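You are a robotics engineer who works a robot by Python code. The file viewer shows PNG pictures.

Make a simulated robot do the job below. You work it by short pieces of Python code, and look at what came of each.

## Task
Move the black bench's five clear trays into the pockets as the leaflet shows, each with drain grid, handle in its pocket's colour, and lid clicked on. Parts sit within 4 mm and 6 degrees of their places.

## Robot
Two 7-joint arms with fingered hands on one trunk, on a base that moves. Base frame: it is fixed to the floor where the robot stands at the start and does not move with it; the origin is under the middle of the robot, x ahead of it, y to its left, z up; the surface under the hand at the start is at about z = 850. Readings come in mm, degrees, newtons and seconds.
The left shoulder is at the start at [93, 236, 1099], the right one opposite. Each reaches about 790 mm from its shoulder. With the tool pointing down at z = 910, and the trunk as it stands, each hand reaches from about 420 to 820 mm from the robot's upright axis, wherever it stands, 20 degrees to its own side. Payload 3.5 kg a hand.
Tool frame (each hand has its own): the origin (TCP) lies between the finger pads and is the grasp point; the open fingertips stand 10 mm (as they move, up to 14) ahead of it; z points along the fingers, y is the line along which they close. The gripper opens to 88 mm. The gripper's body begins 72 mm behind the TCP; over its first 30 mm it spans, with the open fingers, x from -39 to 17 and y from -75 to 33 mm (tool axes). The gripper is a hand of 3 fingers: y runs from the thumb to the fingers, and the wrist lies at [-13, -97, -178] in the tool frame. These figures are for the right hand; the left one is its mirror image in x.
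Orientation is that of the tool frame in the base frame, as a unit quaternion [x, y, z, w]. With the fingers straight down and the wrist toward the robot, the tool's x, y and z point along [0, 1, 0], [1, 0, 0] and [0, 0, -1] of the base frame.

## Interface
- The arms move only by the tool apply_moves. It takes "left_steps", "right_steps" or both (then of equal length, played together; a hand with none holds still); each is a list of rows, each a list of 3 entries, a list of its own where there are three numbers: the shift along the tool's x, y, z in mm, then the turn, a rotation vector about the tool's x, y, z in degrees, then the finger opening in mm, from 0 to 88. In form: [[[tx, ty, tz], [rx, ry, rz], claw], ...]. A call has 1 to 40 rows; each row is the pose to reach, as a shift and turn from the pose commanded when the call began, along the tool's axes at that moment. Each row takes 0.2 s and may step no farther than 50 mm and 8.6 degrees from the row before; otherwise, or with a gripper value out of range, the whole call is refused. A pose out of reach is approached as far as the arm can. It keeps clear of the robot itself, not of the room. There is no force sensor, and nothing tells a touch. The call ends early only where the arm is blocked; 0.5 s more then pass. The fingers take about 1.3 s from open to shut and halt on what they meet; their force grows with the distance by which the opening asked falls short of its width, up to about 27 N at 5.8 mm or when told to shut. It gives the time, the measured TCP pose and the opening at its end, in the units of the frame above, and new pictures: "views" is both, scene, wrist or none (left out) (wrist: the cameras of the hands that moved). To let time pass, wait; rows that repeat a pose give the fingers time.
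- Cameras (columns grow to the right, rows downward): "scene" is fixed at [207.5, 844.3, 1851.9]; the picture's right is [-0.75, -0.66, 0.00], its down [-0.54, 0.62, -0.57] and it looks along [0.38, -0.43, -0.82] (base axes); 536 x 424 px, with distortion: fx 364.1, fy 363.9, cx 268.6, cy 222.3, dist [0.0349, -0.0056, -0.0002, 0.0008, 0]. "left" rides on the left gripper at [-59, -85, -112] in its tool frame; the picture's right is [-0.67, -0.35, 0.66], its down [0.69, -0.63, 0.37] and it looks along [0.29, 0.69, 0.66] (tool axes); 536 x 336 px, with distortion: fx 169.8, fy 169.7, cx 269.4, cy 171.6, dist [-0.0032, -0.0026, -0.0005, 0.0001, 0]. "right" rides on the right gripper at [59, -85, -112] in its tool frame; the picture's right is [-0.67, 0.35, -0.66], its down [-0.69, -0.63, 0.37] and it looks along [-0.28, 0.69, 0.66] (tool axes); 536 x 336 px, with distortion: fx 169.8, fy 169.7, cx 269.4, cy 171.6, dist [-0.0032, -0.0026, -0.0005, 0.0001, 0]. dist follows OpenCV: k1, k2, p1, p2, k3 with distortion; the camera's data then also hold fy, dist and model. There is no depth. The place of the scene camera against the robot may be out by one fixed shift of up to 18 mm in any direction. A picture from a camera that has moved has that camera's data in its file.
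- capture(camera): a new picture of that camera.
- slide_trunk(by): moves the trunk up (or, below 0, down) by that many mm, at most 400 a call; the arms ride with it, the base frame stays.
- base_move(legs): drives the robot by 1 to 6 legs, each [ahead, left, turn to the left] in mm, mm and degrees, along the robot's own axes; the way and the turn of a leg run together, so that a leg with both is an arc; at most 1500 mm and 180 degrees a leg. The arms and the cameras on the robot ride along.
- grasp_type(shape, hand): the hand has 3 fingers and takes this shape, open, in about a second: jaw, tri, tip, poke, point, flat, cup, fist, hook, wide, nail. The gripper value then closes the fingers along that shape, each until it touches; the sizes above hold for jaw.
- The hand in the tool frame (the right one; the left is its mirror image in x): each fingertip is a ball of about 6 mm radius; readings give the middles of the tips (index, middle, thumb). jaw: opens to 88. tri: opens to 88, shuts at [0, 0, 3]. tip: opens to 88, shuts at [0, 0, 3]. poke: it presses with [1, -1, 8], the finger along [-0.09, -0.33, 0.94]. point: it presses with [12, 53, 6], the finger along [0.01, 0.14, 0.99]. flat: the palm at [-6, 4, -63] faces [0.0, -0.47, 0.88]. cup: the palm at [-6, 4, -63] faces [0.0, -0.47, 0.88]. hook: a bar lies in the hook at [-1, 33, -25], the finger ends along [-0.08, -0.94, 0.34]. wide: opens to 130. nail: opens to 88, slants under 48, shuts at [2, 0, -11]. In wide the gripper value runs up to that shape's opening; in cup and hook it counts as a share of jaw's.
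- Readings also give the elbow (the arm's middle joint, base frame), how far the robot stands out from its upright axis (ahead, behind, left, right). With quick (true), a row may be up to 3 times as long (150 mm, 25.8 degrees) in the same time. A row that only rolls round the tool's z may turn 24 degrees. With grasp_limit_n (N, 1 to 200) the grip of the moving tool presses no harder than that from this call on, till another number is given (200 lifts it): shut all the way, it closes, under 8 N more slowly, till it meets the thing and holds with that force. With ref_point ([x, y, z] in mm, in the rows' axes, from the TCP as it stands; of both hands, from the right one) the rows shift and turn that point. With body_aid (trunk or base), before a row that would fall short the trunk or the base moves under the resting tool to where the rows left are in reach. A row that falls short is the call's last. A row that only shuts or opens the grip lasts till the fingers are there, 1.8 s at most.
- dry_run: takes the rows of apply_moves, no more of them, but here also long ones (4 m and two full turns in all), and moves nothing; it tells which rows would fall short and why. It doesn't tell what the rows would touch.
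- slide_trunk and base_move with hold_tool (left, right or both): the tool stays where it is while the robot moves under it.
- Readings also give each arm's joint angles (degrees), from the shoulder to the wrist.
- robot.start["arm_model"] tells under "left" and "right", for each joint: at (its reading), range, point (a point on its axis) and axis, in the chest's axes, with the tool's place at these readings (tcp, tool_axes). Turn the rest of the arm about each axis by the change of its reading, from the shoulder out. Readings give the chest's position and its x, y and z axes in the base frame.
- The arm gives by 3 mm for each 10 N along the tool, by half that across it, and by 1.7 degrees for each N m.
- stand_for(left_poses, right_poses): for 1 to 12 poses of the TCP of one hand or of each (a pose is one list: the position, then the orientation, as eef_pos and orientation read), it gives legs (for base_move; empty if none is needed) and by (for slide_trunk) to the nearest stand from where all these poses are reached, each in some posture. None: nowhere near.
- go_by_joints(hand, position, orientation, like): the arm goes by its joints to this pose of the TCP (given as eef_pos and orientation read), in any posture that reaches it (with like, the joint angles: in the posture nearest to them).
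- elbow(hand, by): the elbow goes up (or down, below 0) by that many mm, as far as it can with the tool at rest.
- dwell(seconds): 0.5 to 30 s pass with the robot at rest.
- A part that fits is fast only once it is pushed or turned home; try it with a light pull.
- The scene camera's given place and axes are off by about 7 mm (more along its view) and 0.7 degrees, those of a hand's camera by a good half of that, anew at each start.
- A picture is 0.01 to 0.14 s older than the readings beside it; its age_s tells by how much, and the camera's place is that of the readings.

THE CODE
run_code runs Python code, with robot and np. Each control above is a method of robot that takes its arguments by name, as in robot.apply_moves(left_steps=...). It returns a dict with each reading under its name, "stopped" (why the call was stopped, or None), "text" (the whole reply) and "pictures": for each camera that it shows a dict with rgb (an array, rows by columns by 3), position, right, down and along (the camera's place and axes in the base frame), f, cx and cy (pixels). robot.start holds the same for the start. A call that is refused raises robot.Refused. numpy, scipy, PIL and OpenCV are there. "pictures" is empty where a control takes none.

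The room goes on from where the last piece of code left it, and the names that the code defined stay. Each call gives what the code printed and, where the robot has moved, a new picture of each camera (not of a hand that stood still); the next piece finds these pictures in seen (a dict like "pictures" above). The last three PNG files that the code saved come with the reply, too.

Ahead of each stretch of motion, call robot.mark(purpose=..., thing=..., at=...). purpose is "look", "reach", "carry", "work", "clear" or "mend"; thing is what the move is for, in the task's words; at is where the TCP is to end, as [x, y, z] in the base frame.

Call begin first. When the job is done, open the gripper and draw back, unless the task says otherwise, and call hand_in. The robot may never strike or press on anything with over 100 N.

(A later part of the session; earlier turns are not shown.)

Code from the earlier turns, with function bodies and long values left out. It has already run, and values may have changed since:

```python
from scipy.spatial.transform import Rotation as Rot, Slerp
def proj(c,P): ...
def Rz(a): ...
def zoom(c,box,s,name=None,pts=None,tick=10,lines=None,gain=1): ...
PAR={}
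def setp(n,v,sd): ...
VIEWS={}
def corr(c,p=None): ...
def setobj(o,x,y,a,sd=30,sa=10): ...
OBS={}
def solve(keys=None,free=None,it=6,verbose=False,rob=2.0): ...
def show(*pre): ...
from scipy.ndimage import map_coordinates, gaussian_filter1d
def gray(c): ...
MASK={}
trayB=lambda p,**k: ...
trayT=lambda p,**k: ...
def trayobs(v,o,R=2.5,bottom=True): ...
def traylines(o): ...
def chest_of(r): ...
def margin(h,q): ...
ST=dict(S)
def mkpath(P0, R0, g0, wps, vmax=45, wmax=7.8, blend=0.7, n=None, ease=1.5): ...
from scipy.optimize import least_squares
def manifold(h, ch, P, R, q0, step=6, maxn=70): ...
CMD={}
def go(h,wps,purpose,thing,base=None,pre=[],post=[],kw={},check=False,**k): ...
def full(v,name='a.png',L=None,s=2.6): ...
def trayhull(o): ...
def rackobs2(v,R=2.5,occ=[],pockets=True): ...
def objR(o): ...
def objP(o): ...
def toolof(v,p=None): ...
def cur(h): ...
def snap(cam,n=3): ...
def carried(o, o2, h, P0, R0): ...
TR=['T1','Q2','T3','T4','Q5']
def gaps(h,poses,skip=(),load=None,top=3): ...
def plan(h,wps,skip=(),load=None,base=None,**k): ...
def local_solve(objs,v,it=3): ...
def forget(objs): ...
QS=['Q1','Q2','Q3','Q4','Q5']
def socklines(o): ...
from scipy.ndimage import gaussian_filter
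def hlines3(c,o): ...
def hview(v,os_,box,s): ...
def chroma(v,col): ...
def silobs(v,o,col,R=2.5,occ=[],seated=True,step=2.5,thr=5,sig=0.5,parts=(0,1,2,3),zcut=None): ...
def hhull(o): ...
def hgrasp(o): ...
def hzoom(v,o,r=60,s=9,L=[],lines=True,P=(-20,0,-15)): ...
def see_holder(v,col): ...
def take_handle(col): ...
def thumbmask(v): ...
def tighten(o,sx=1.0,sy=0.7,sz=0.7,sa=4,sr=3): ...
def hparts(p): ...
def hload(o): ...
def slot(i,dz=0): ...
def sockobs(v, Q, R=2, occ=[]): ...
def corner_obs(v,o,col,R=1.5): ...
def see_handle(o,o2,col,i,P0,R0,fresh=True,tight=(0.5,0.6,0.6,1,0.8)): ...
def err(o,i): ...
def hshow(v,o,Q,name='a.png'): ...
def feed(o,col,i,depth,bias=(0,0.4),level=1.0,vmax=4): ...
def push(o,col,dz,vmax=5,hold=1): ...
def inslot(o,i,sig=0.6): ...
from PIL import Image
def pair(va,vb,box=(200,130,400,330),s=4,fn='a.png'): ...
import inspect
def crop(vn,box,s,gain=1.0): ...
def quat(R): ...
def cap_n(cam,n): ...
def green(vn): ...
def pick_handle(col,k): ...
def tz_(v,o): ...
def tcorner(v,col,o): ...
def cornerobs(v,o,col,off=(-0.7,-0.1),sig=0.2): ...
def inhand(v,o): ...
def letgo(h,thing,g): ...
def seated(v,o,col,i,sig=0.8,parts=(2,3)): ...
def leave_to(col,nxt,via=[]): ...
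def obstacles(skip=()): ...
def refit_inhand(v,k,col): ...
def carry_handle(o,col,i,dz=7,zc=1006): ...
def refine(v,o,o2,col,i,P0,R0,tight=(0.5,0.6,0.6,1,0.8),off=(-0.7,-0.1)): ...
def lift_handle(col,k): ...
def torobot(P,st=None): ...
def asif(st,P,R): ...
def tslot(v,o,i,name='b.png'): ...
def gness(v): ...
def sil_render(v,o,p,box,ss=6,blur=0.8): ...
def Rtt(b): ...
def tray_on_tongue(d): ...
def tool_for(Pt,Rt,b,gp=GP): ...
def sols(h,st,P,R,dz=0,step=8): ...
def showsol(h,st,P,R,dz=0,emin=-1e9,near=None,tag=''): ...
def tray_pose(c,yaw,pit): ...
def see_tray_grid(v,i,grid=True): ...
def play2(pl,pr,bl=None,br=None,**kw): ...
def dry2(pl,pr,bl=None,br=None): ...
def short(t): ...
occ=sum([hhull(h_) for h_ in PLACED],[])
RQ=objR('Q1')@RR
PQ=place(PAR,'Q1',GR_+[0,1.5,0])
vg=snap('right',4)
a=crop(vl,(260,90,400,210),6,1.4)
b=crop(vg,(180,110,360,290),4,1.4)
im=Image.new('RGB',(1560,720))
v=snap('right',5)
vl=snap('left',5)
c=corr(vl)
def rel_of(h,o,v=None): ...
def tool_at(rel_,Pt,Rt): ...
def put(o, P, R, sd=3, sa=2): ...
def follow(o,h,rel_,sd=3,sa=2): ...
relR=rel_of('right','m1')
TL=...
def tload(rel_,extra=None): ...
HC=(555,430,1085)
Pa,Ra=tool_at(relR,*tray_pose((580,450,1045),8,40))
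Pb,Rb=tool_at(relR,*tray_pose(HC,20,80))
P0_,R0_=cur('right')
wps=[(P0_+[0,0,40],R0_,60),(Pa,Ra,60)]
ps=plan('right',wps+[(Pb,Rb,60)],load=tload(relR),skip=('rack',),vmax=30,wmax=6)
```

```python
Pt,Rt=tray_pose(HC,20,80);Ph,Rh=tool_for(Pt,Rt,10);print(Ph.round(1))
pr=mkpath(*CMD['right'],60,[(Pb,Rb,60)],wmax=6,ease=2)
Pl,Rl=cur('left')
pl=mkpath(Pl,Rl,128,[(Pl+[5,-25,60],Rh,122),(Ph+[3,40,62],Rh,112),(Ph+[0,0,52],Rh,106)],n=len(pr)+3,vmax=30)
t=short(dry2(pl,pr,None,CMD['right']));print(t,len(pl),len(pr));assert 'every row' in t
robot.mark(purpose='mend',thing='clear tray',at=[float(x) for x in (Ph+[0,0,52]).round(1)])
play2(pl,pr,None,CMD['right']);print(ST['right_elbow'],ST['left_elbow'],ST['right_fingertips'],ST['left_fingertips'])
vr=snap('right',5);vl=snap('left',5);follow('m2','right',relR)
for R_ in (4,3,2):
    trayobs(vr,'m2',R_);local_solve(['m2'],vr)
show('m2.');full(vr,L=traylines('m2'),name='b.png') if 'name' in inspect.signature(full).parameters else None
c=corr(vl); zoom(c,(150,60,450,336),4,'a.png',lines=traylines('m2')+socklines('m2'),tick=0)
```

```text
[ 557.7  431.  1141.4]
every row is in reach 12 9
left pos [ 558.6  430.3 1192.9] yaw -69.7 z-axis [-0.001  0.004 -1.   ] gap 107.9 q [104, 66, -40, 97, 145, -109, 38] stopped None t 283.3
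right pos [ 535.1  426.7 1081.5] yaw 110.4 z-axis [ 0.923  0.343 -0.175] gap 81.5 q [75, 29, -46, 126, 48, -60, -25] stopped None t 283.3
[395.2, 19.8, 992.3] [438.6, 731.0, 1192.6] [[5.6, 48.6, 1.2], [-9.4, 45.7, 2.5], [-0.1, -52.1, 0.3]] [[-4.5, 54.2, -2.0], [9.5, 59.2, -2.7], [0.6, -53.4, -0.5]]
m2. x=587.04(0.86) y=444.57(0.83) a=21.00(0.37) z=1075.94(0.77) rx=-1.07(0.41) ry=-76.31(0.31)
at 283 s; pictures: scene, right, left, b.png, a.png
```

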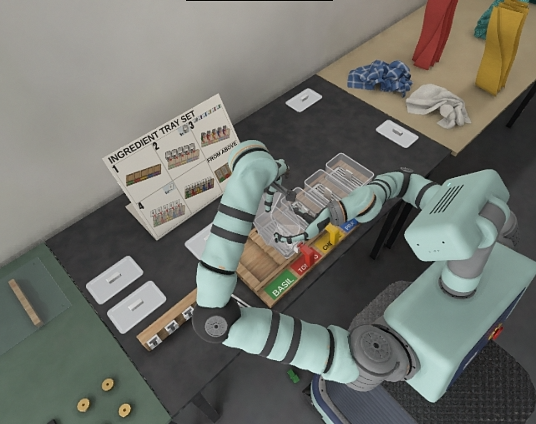

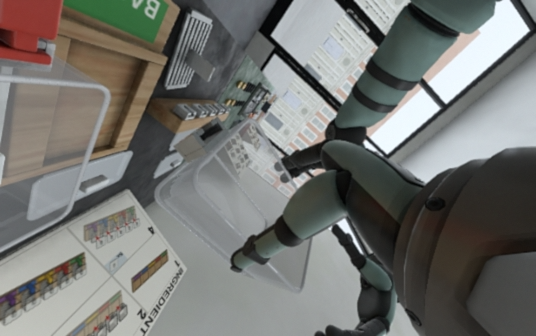

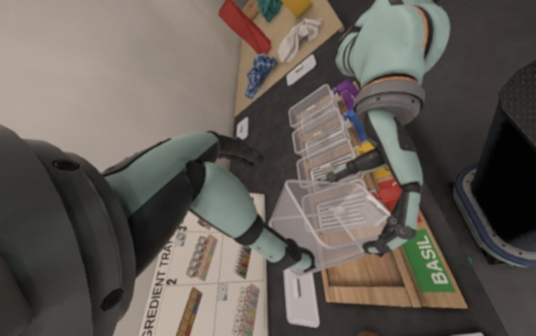

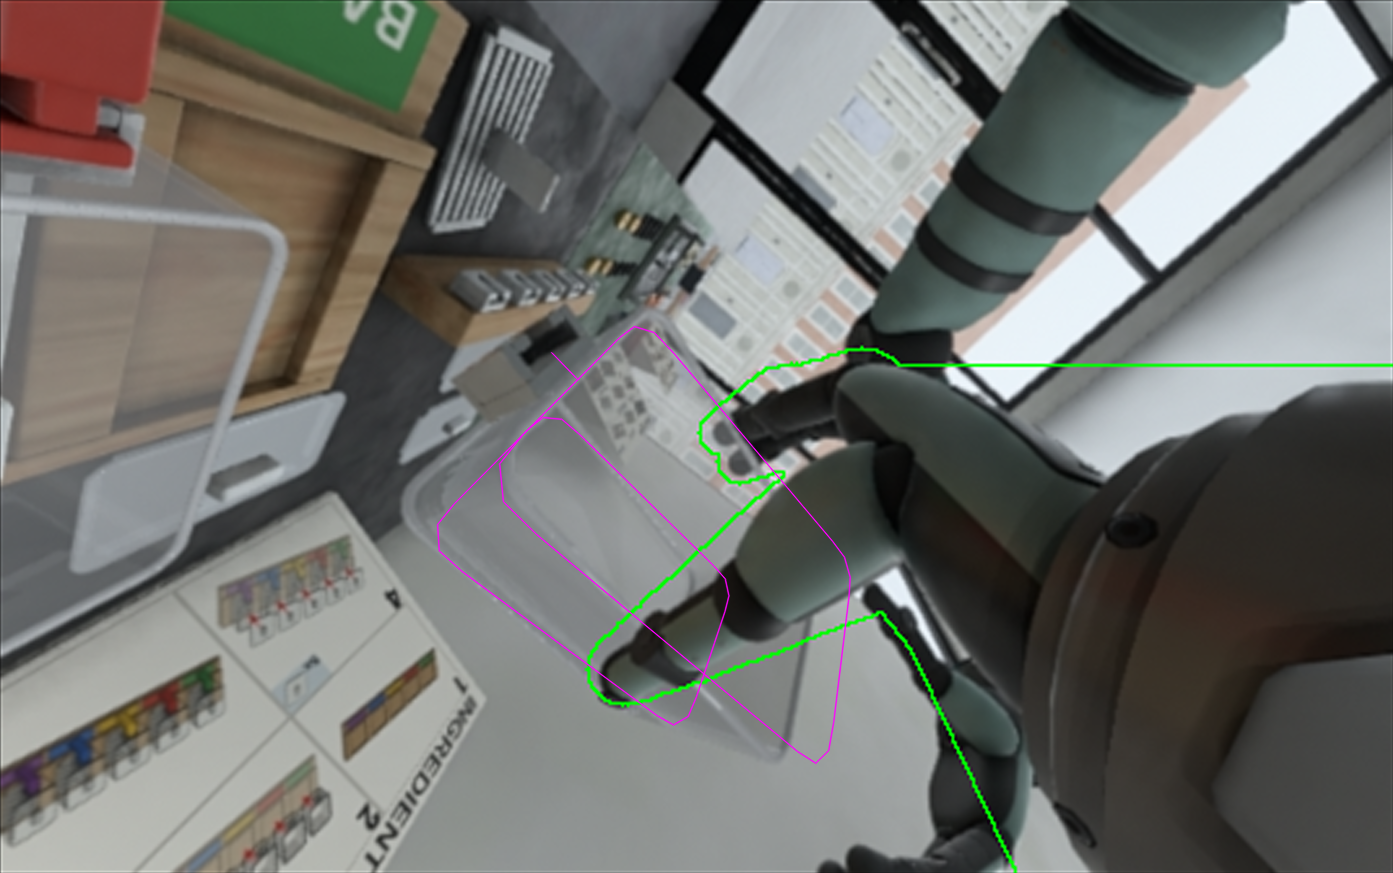

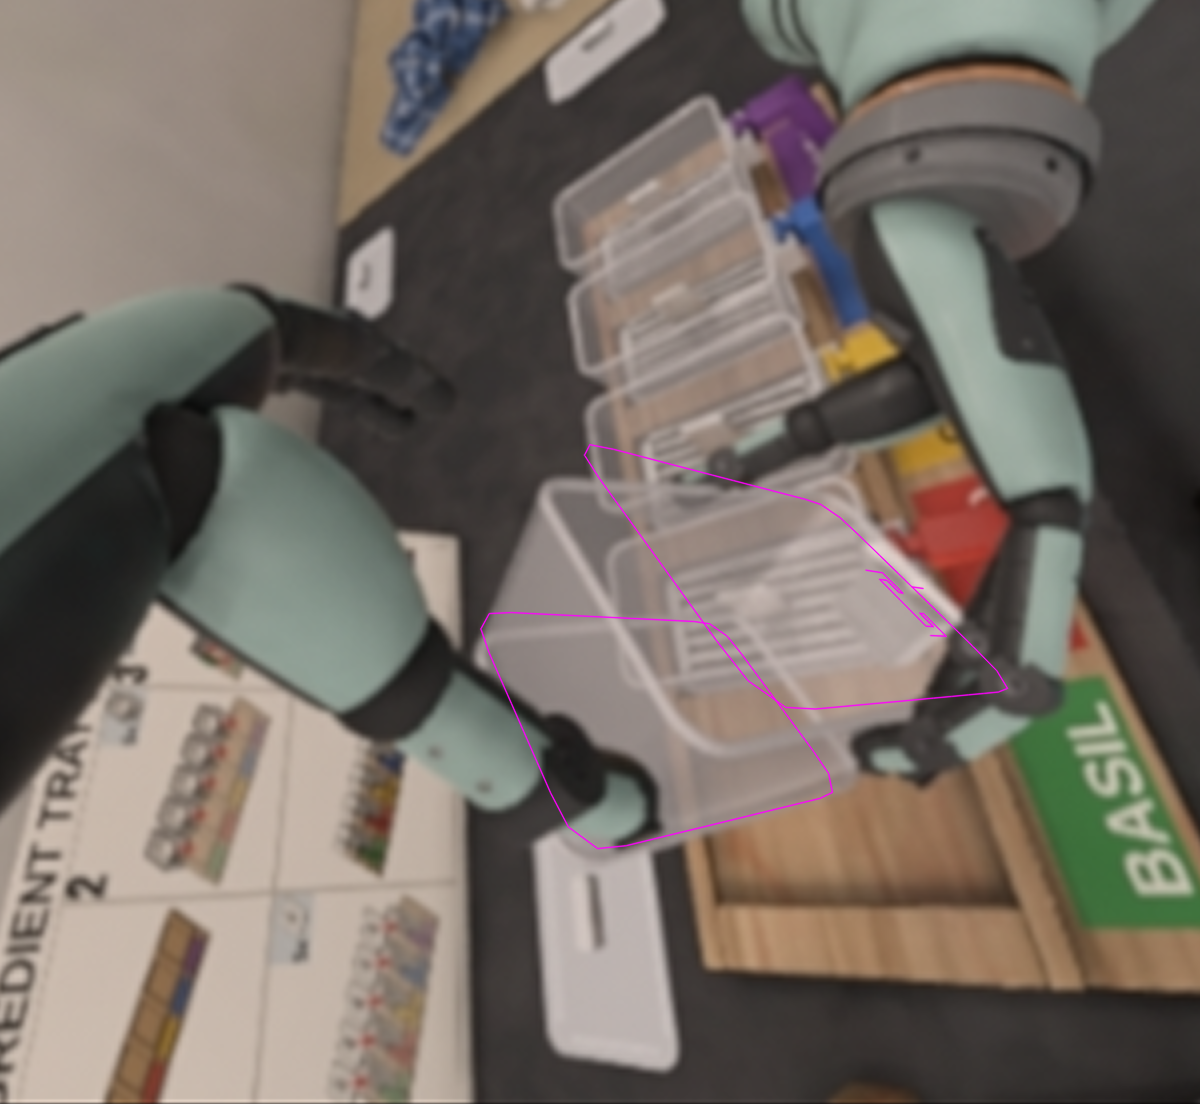

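```python
def ridge_img(v):
    g=gray(VIEWS[v]);return np.clip(gaussian_filter(g,0.8)-gaussian_filter(g,2.2),-6,10)
def tray_score(views,P,R):
    s=0
    for v,im in views:
        c=corr(v)
        for L in (trayT(PAR),trayB(PAR)):
            u=proj(c,P+L@R.T);m=MASK[v][np.clip(u[:,1].astype(int),0,335),np.clip(u[:,0].astype(int),0,535)]
            s+=(map_coordinates(im,[u[:,1],u[:,0]],order=1,mode='nearest')*~m).sum()
    return s
from scipy.optimize import minimize
def tray_search(o,vs_,piv,N=60,sp=(4,3,4),sr=(3,10,3),seed=0):
    views=[(v,ridge_img(v)) for v in vs_];P0,R0=objP(o),objR(o);rng=np.random.default_rng(seed)
    def pose_(x): R=R0@Rot.from_rotvec(np.radians(x[3:])).as_matrix();return P0+R0@(piv+x[:3])-R@piv,R
    X=rng.normal(size=(4000,6))*np.r_[sp,sr];sc=np.array([tray_score(views,*pose_(x)) for x in X]);res=[]
    for x in X[np.argsort(-sc)[:10]]:
        r=minimize(lambda x:-tray_score(views,*pose_(x)),x,method='Powell',options=dict(xtol=0.1,ftol=1e-3,maxfev=400));res.append((r.fun,r.x))
    res.sort(key=lambda r:r[0]);print([(round(-f),x.round(1).tolist()) for f,x in res[:3]]);put(o,*pose_(res[0][1]))
forget(['m2']);follow('m2','right',relR)
tray_search('m2',[vr,vl],np.array([-7,0,60.]))
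for R_ in (2.5,2):
    trayobs(vr,'m2',R_);trayobs(vl,'m2',R_)
    solve(keys=[k for k in OBS if k[0] in (vr,vl)],free=lambda n:n.split('.')[0] in ('m2',vr,vl),it=3)
show('m2.',vr+'.',vl+'.');c=corr(vl);zoom(c,(230,150,430,310),6,'a.png',lines=traylines('m2')+socklines('m2'),tick=0);c=corr(vr);zoom(c,(130,100,350,310),5,'b.png',lines=traylines('m2')+socklines('m2'),tick=0)
P,R=cur('right');print(((P+np.array(ST['right_fingertips'])@R.T-objP('m2'))@objR('m2')).round(1))
```

```text
[(546, [-1.8, 2.0, -9.2, -1.3, 13.2, -0.6]), (489, [-1.8, -1.3, -9.1, 1.8, 13.5, -1.8]), (453, [-1.8, -0.1, -8.6, 1.9, 13.5, 0.2])]
m2. x=590.79(0.54) y=444.37(0.54) a=19.24(0.25) z=1062.47(0.56) rx=-0.25(0.23) ry=-66.67(0.14)
r125. t0=-0.08(0.52) r0=0.15(0.13) t1=0.84(0.51) r1=-0.15(0.12) t2=-0.14(0.48) r2=-0.03(0.13)
l126. t0=0.47(0.51) r0=-0.06(0.12) t1=0.40(0.52) r1=-0.10(0.12) t2=-0.27(0.50) r2=-0.01(0.13)
[[-11.7  49.6  62.7]
 [  3.2  46.7  64.9]
 [ -6.  -51.1  62.4]]
at 283 s; pictures: a.png, b.png
```

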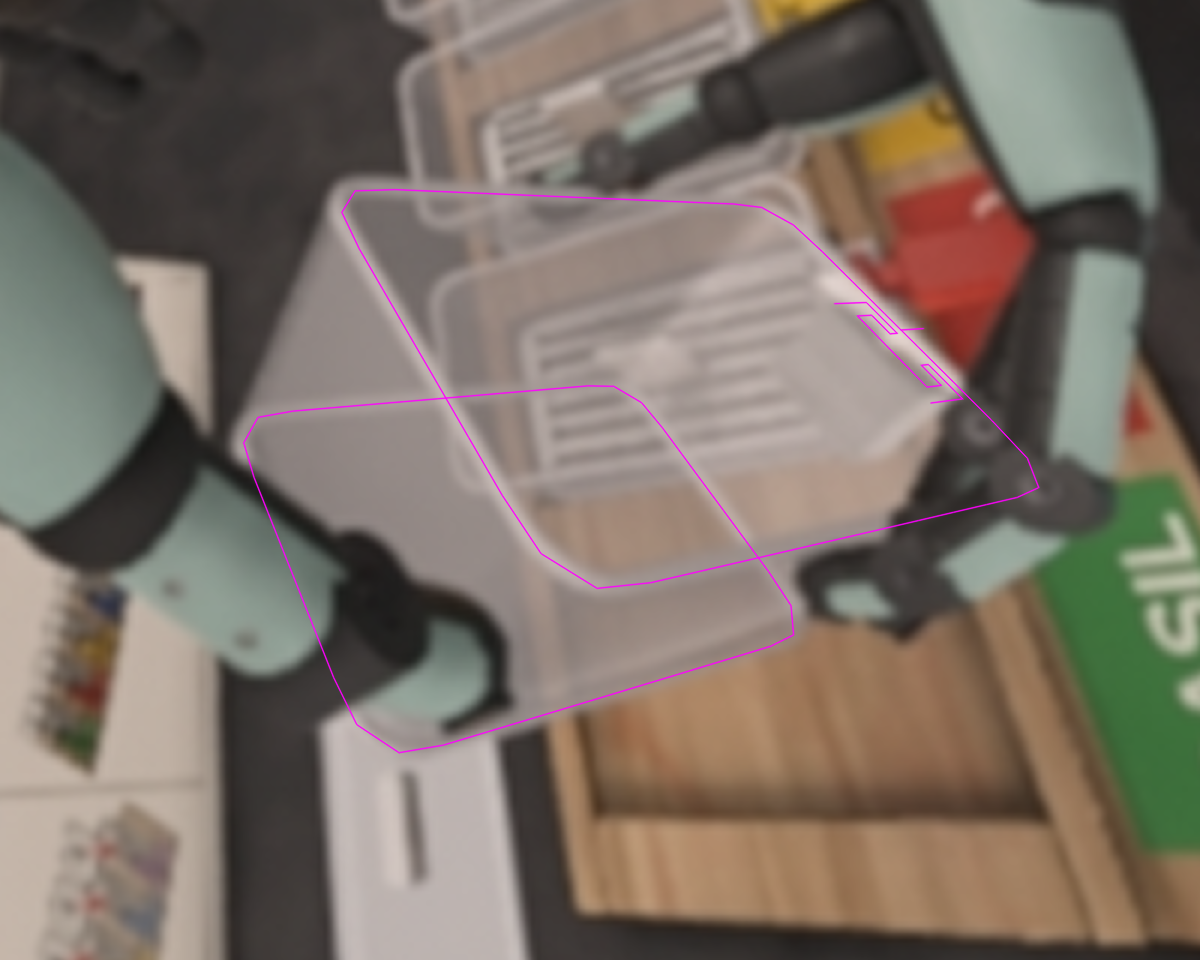

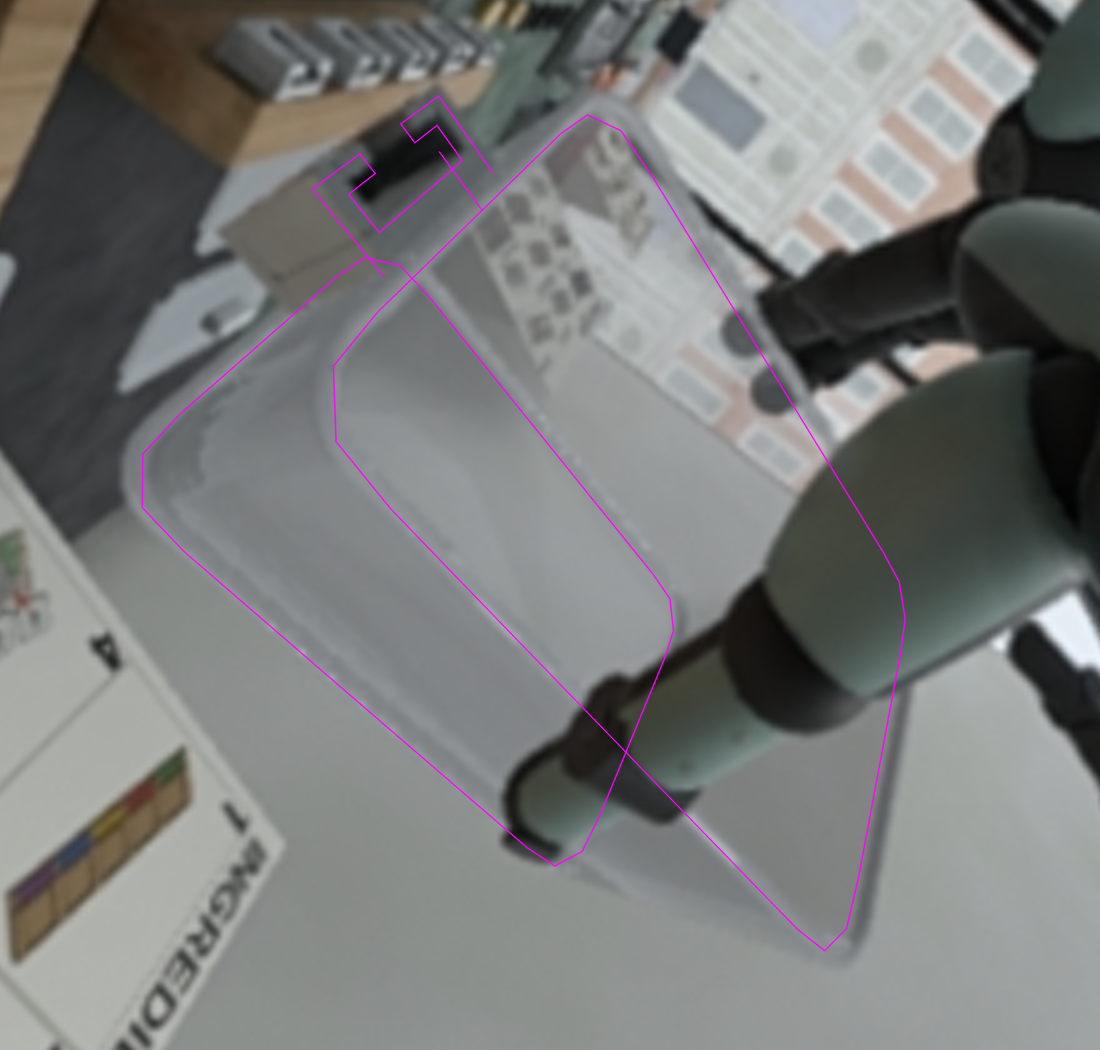

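```python
GP=np.array([51.5,0,42.])
Pt,Rt=objP('m2'),objR('m2');Ph,Rh=tool_for(Pt,Rt,10,GP);ax=Rt[:,0]
wps=[(Ph+ax*36,Rh,104),(Ph,Rh,104)]
ps=mkpath(*cur('left'),106,wps,vmax=14,wmax=5,ease=1)
for P,R,g in ps: print((((P+np.array([[-5,58,0],[9,58,0],[0,-58,0]])@R.T)-Pt)@Rt).round().tolist())
go('left',wps,'mend','clear tray',vmax=14,wmax=5,ease=1,check=True)
vl=snap('left',5);vr=snap('right',5);forget(['m2'])
def fit2(o,vs_,Rs=(2.5,2)):
    for R_ in Rs:
        for q in vs_: trayobs(q,o,R_)
        solve(keys=[k for k in OBS if k[0] in vs_],free=lambda n:n.split('.')[0] in [o]+list(vs_),it=3)
    show(o+'.',*[q+'.' for q in vs_])
def tips_in(h,o):
    P,R=cur(h);print(h,((P+np.array(ST[h+'_fingertips'])@R.T-objP(o))@objR(o)).round(1).tolist())
fit2('m2',[vl,vr]);tips_in('left','m2');tips_in('right','m2')
c=corr(vl);zoom(c,(190,110,450,330),5,'a.png',lines=traylines('m2')+socklines('m2'),tick=0)
```

```text
[[101.0, -60.0, 80.0], [106.0, -60.0, 67.0], [102.0, 56.0, 77.0]]
[[96.0, -59.0, 68.0], [100.0, -59.0, 55.0], [97.0, 57.0, 65.0]]
[[91.0, -59.0, 56.0], [94.0, -59.0, 43.0], [92.0, 57.0, 52.0]]
[[84.0, -58.0, 47.0], [86.0, -58.0, 34.0], [85.0, 58.0, 42.0]]
[[71.0, -58.0, 47.0], [73.0, -58.0, 33.0], [72.0, 58.0, 42.0]]
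[[57.0, -58.0, 47.0], [60.0, -58.0, 33.0], [58.0, 58.0, 42.0]]
[[51.0, -58.0, 47.0], [53.0, -58.0, 33.0], [52.0, 58.0, 42.0]]
left pos [ 574.1  438.7 1126.2] yaw -71.0 z-axis [-0.218 -0.079 -0.973] gap 102.9 q [91, 66, -38, 95, 148, -103, 31] stopped None t 285.1
m2. x=588.23(0.53) y=445.96(0.53) a=19.51(0.23) z=1061.74(0.49) rx=0.99(0.21) ry=-65.54(0.18)
l127. t0=0.43(0.51) r0=-0.12(0.12) t1=0.33(0.50) r1=0.10(0.12) t2=0.22(0.48) r2=-0.04(0.14)
r128. t0=-0.19(0.51) r0=0.23(0.13) t1=1.12(0.50) r1=-0.06(0.12) t2=0.49(0.47) r2=-0.19(0.14)
left [[53.8, -57.5, 48.1], [55.1, -58.8, 33.5], [54.3, 57.3, 40.9]]
right [[-11.5, 48.4, 59.0], [2.2, 47.3, 60.1], [-5.3, -50.9, 60.1]]
at 285 s; pictures: scene, left, a.png
```

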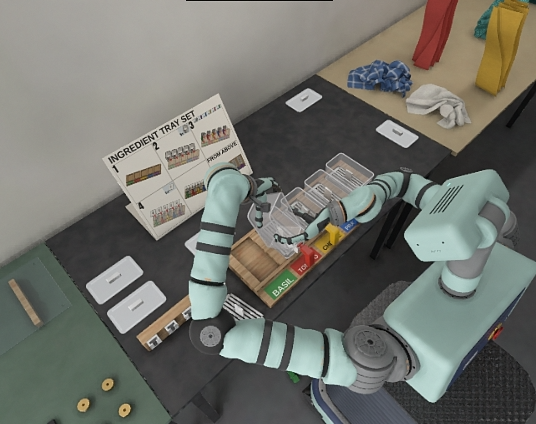

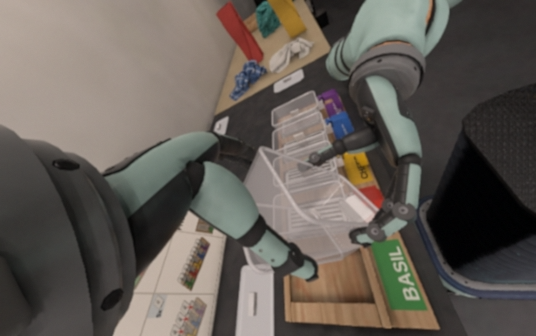

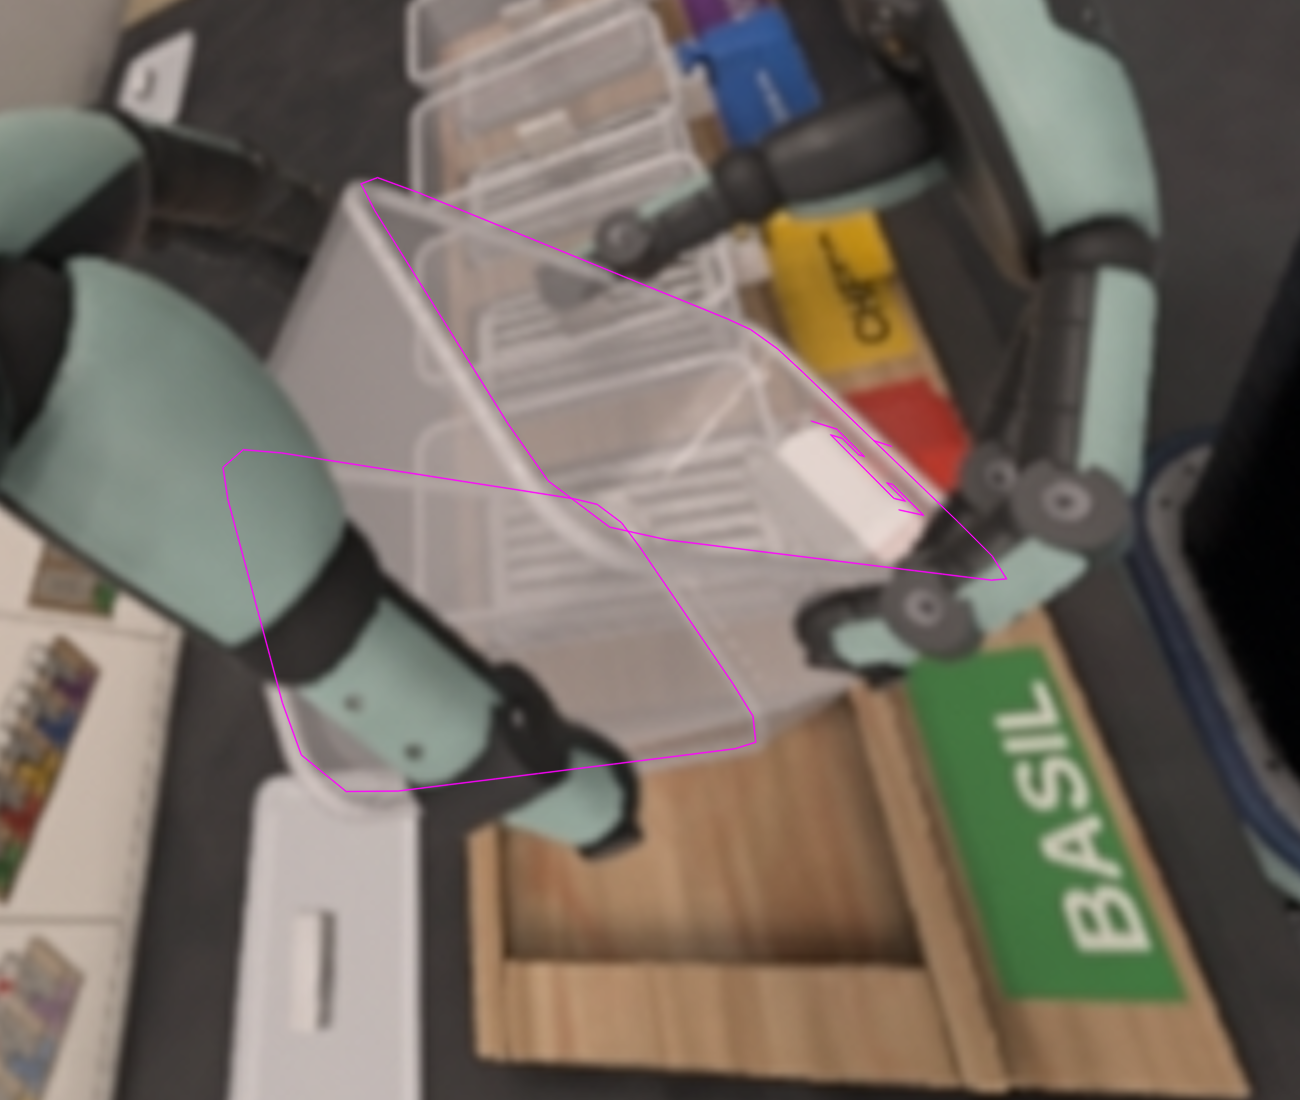

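```python
forget(['m2'])
for q in (vl,vr):
    for i in range(3): PAR[f'{q}.t{i}']=0;PAR[f'{q}.r{i}']=0
tray_search('m2',[vr,vl],np.array([-7,0,60.]),sp=(3,2,4),sr=(2,4,2))
fit2('m2',[vl,vr],(2,2));tips_in('left','m2');tips_in('right','m2')
c=corr(vl);zoom(c,(190,110,450,330),4,'a.png',lines=traylines('m2')+socklines('m2'),tick=0);c=corr(vr);zoom(c,(130,100,370,330),4,'b.png',lines=traylines('m2')+socklines('m2'),tick=0)
print(ST['right_fingertips'])
```

```text
[(509, [-1.6, 1.8, -1.6, -0.5, 1.2, 0.7]), (509, [-1.6, 1.8, -1.6, -0.5, 1.2, 0.6]), (509, [-1.7, 1.8, -1.6, -0.4, 1.2, 0.7])]
m2. x=588.56(0.50) y=447.60(0.52) a=20.33(0.22) z=1058.99(0.49) rx=-0.23(0.21) ry=-64.36(0.13)
l127. t0=-0.15(0.50) r0=-0.02(0.12) t1=0.64(0.51) r1=-0.05(0.12) t2=0.11(0.46) r2=0.03(0.13)
r128. t0=-0.06(0.51) r0=0.13(0.13) t1=0.51(0.50) r1=-0.12(0.12) t2=-0.22(0.48) r2=0.04(0.13)
left [[53.9, -59.6, 50.4], [55.5, -60.9, 35.8], [56.7, 55.2, 43.9]]
right [[-10.7, 47.1, 61.7], [2.9, 45.9, 63.2], [-5.9, -52.2, 62.5]]
[[5.6, 48.6, 1.2], [-7.9, 47.4, 3.5], [0.3, -50.7, 1.2]]
at 285 s; pictures: a.png, b.png
```

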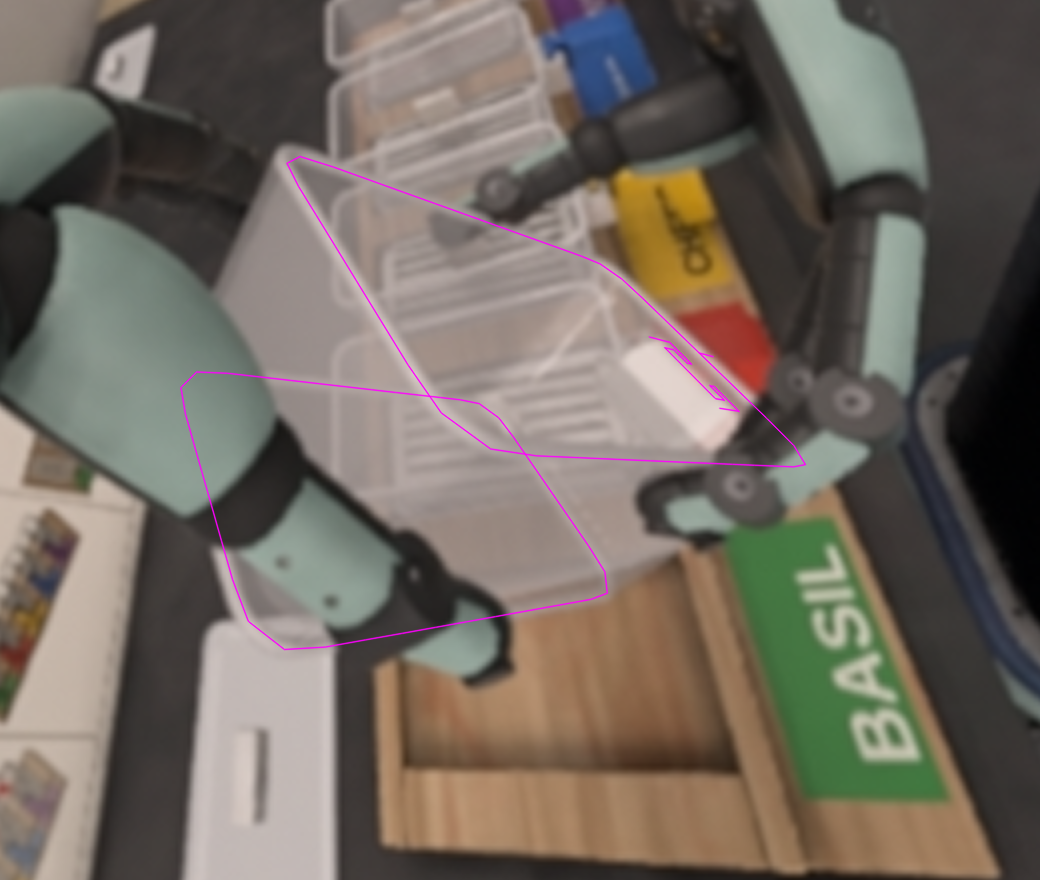

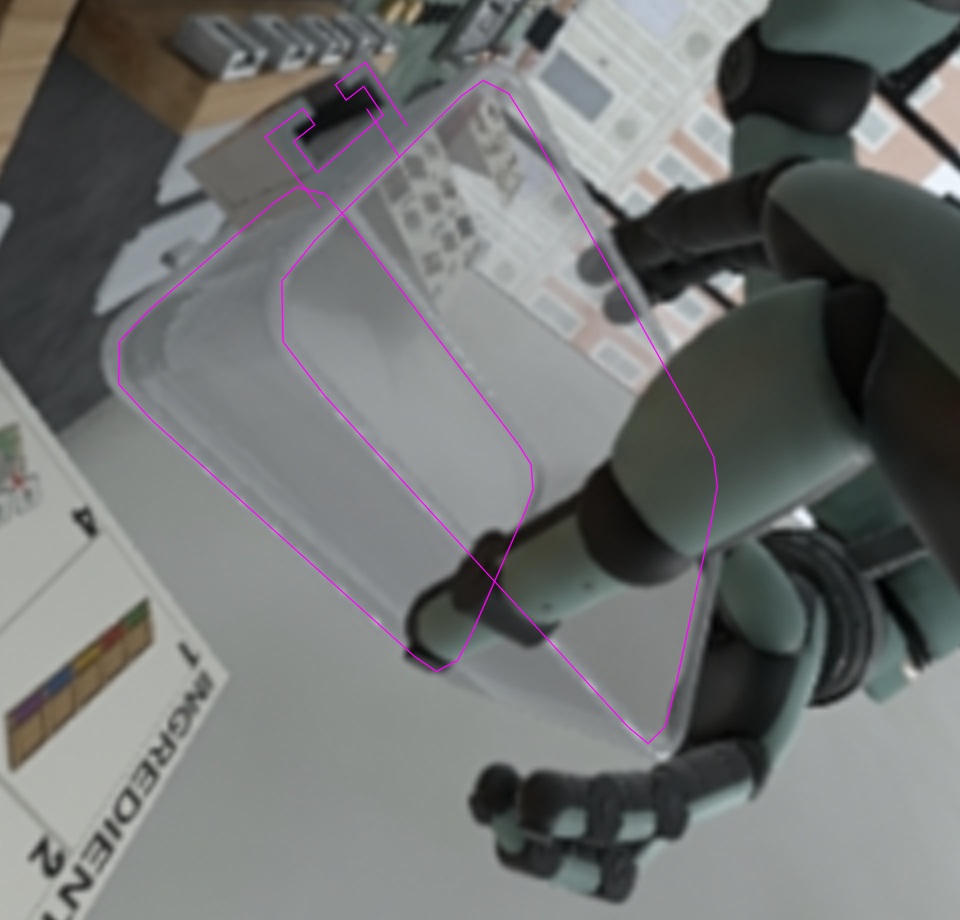

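```python
Ph,Rh=tool_for(objP('m2'),objR('m2'),10,GP+[-1,0,0])
go('left',[(Ph,Rh,104)],'mend','clear tray',vmax=5,ease=1,post=[(Ph,Rh,60)],kw=dict(grasp_limit_n=27))
print(ST['left_fingertips'],ST['right_fingertips'])
vl=snap('left',5);vr=snap('right',5);forget(['m2'])
tray_search('m2',[vr,vl],np.array([20,0,50.]),sp=(2,2,2),sr=(2,2,2))
fit2('m2',[vl,vr],(2,2));tips_in('left','m2');tips_in('right','m2')
c=corr(vl);zoom(c,(190,110,450,330),4,'a.png',lines=traylines('m2')+socklines('m2'),tick=0);c=corr(vr);zoom(c,(130,100,370,330),4,'b.png',lines=traylines('m2')+socklines('m2'),tick=0)
```

```text
left pos [ 572.9  441.4 1124.1] yaw -70.0 z-axis [-0.255 -0.095 -0.962] gap 91.0 q [90, 67, -39, 94, 150, -103, 31] stopped None t 286.7
[[-6.1, 52.1, 1.2], [9.2, 47.2, 3.0], [1.1, -51.4, 1.1]] [[5.6, 48.6, 1.2], [-8.4, 45.7, 3.0], [0.3, -50.7, 1.2]]
[(498, [-1.8, 0.1, -0.3, -0.1, 0.7, -0.1]), (497, [-1.8, 0.2, -0.3, -0.2, 0.7, -0.1]), (497, [-1.8, 0.2, -0.3, -0.1, 0.7, -0.1])]
m2. x=587.61(0.49) y=447.08(0.51) a=20.46(0.21) z=1057.52(0.50) rx=-0.44(0.20) ry=-63.68(0.13)
l129. t0=0.25(0.50) r0=0.01(0.12) t1=-0.06(0.52) r1=-0.04(0.12) t2=0.28(0.46) r2=0.03(0.13)
r130. t0=0.04(0.50) r0=0.10(0.12) t1=0.55(0.50) r1=-0.01(0.12) t2=0.24(0.48) r2=0.05(0.13)
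left [[49.2, -52.0, 48.3], [50.3, -47.1, 33.0], [51.4, 51.5, 41.2]]
right [[-10.2, 47.7, 61.1], [3.7, 44.8, 63.3], [-5.4, -51.6, 62.0]]
at 287 s; pictures: scene, right, left, a.png, b.png
```

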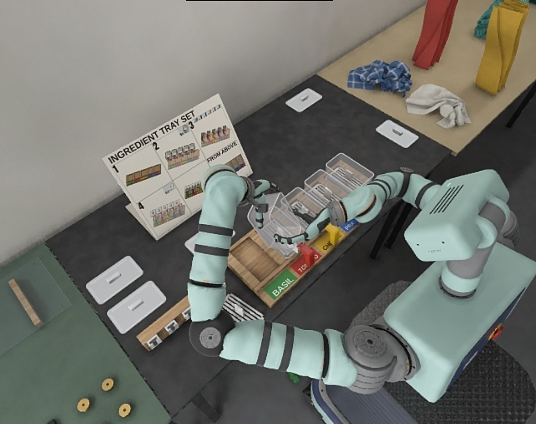

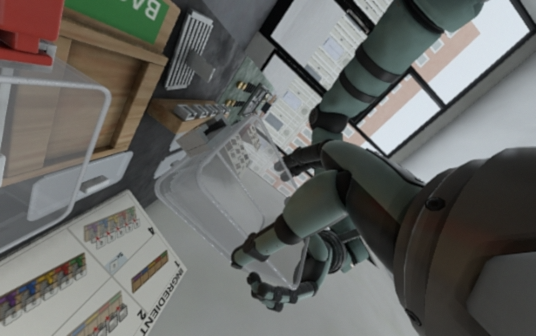

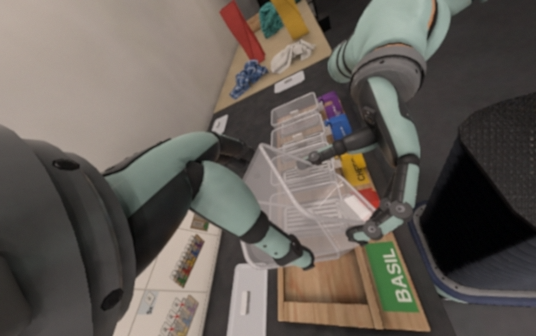

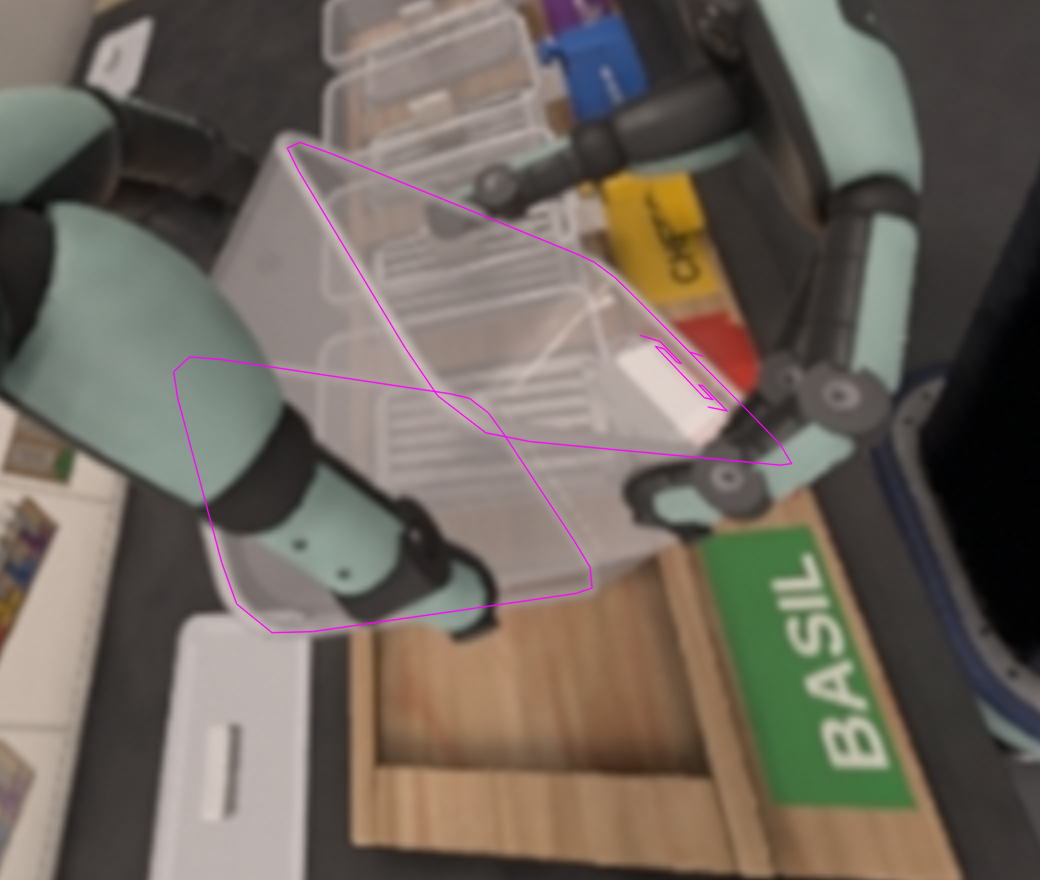

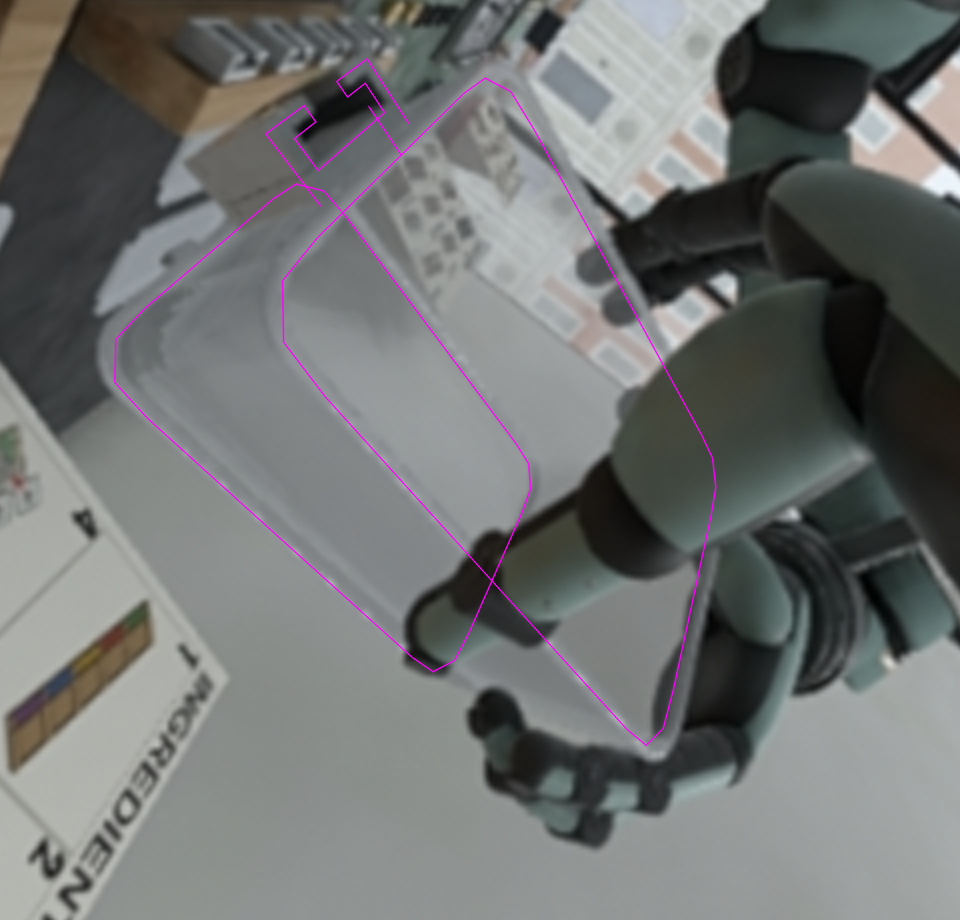

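```python
Pc,Rc=CMD['left'];GP=np.array([51,0,27.])
Ph,Rh=tool_for(objP('m2'),objR('m2'),10,GP);P0_,R0_=cur('left')
go('left',[(Ph,Rh,102)],'mend','clear tray',vmax=8,ease=1,pre=[(P0_,R0_,102)],post=[(Ph,Rh,102),(Ph,Rh,60)],kw=dict(grasp_limit_n=27))
print(ST['left_fingertips'],ST['right_fingertips'])
vl=snap('left',5);vr=snap('right',5);forget(['m2'])
tray_search('m2',[vr,vl],np.array([0,0,55.]),sp=(2,2,2),sr=(2,3,2))
fit2('m2',[vl,vr],(2,2));tips_in('left','m2');tips_in('right','m2')
c=corr(vl);zoom(c,(190,110,450,330),4,'a.png',lines=traylines('m2')+socklines('m2'),tick=0);c=corr(vr);zoom(c,(130,100,370,330),4,'b.png',lines=traylines('m2')+socklines('m2'),tick=0)
```

```text
left pos [ 585.9  444.8 1116.1] yaw -70.0 z-axis [-0.261 -0.102 -0.96 ] gap 89.6 q [89, 66, -39, 92, 149, -103, 29] stopped None t 289.5
[[-5.1, 50.2, 1.2], [9.2, 42.8, 4.0], [1.3, -47.4, 0.8]] [[5.0, 47.7, 1.8], [-7.9, 47.0, 2.8], [-0.5, -50.1, 1.3]]
[(592, [-0.2, -1.4, 1.2, 0.5, 0.8, 0.3]), (592, [-0.2, -1.4, 1.2, 0.5, 0.8, 0.3]), (592, [-0.2, -1.4, 1.2, 0.4, 0.8, 0.3])]
m2. x=586.06(0.49) y=445.26(0.49) a=20.93(0.20) z=1057.43(0.50) rx=-0.30(0.21) ry=-62.90(0.12)
l131. t0=0.57(0.49) r0=-0.02(0.12) t1=-0.33(0.50) r1=-0.02(0.12) t2=0.18(0.46) r2=0.03(0.13)
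r132. t0=-0.18(0.50) r0=-0.00(0.13) t1=0.04(0.50) r1=0.07(0.12) t2=0.96(0.45) r2=-0.03(0.13)
left [[49.0, -51.1, 33.4], [49.0, -43.8, 18.7], [51.1, 46.5, 26.0]]
right [[-8.1, 48.0, 56.2], [4.5, 47.2, 59.0], [-3.5, -49.9, 58.6]]
at 289 s; pictures: scene, right, left, a.png, b.png
```

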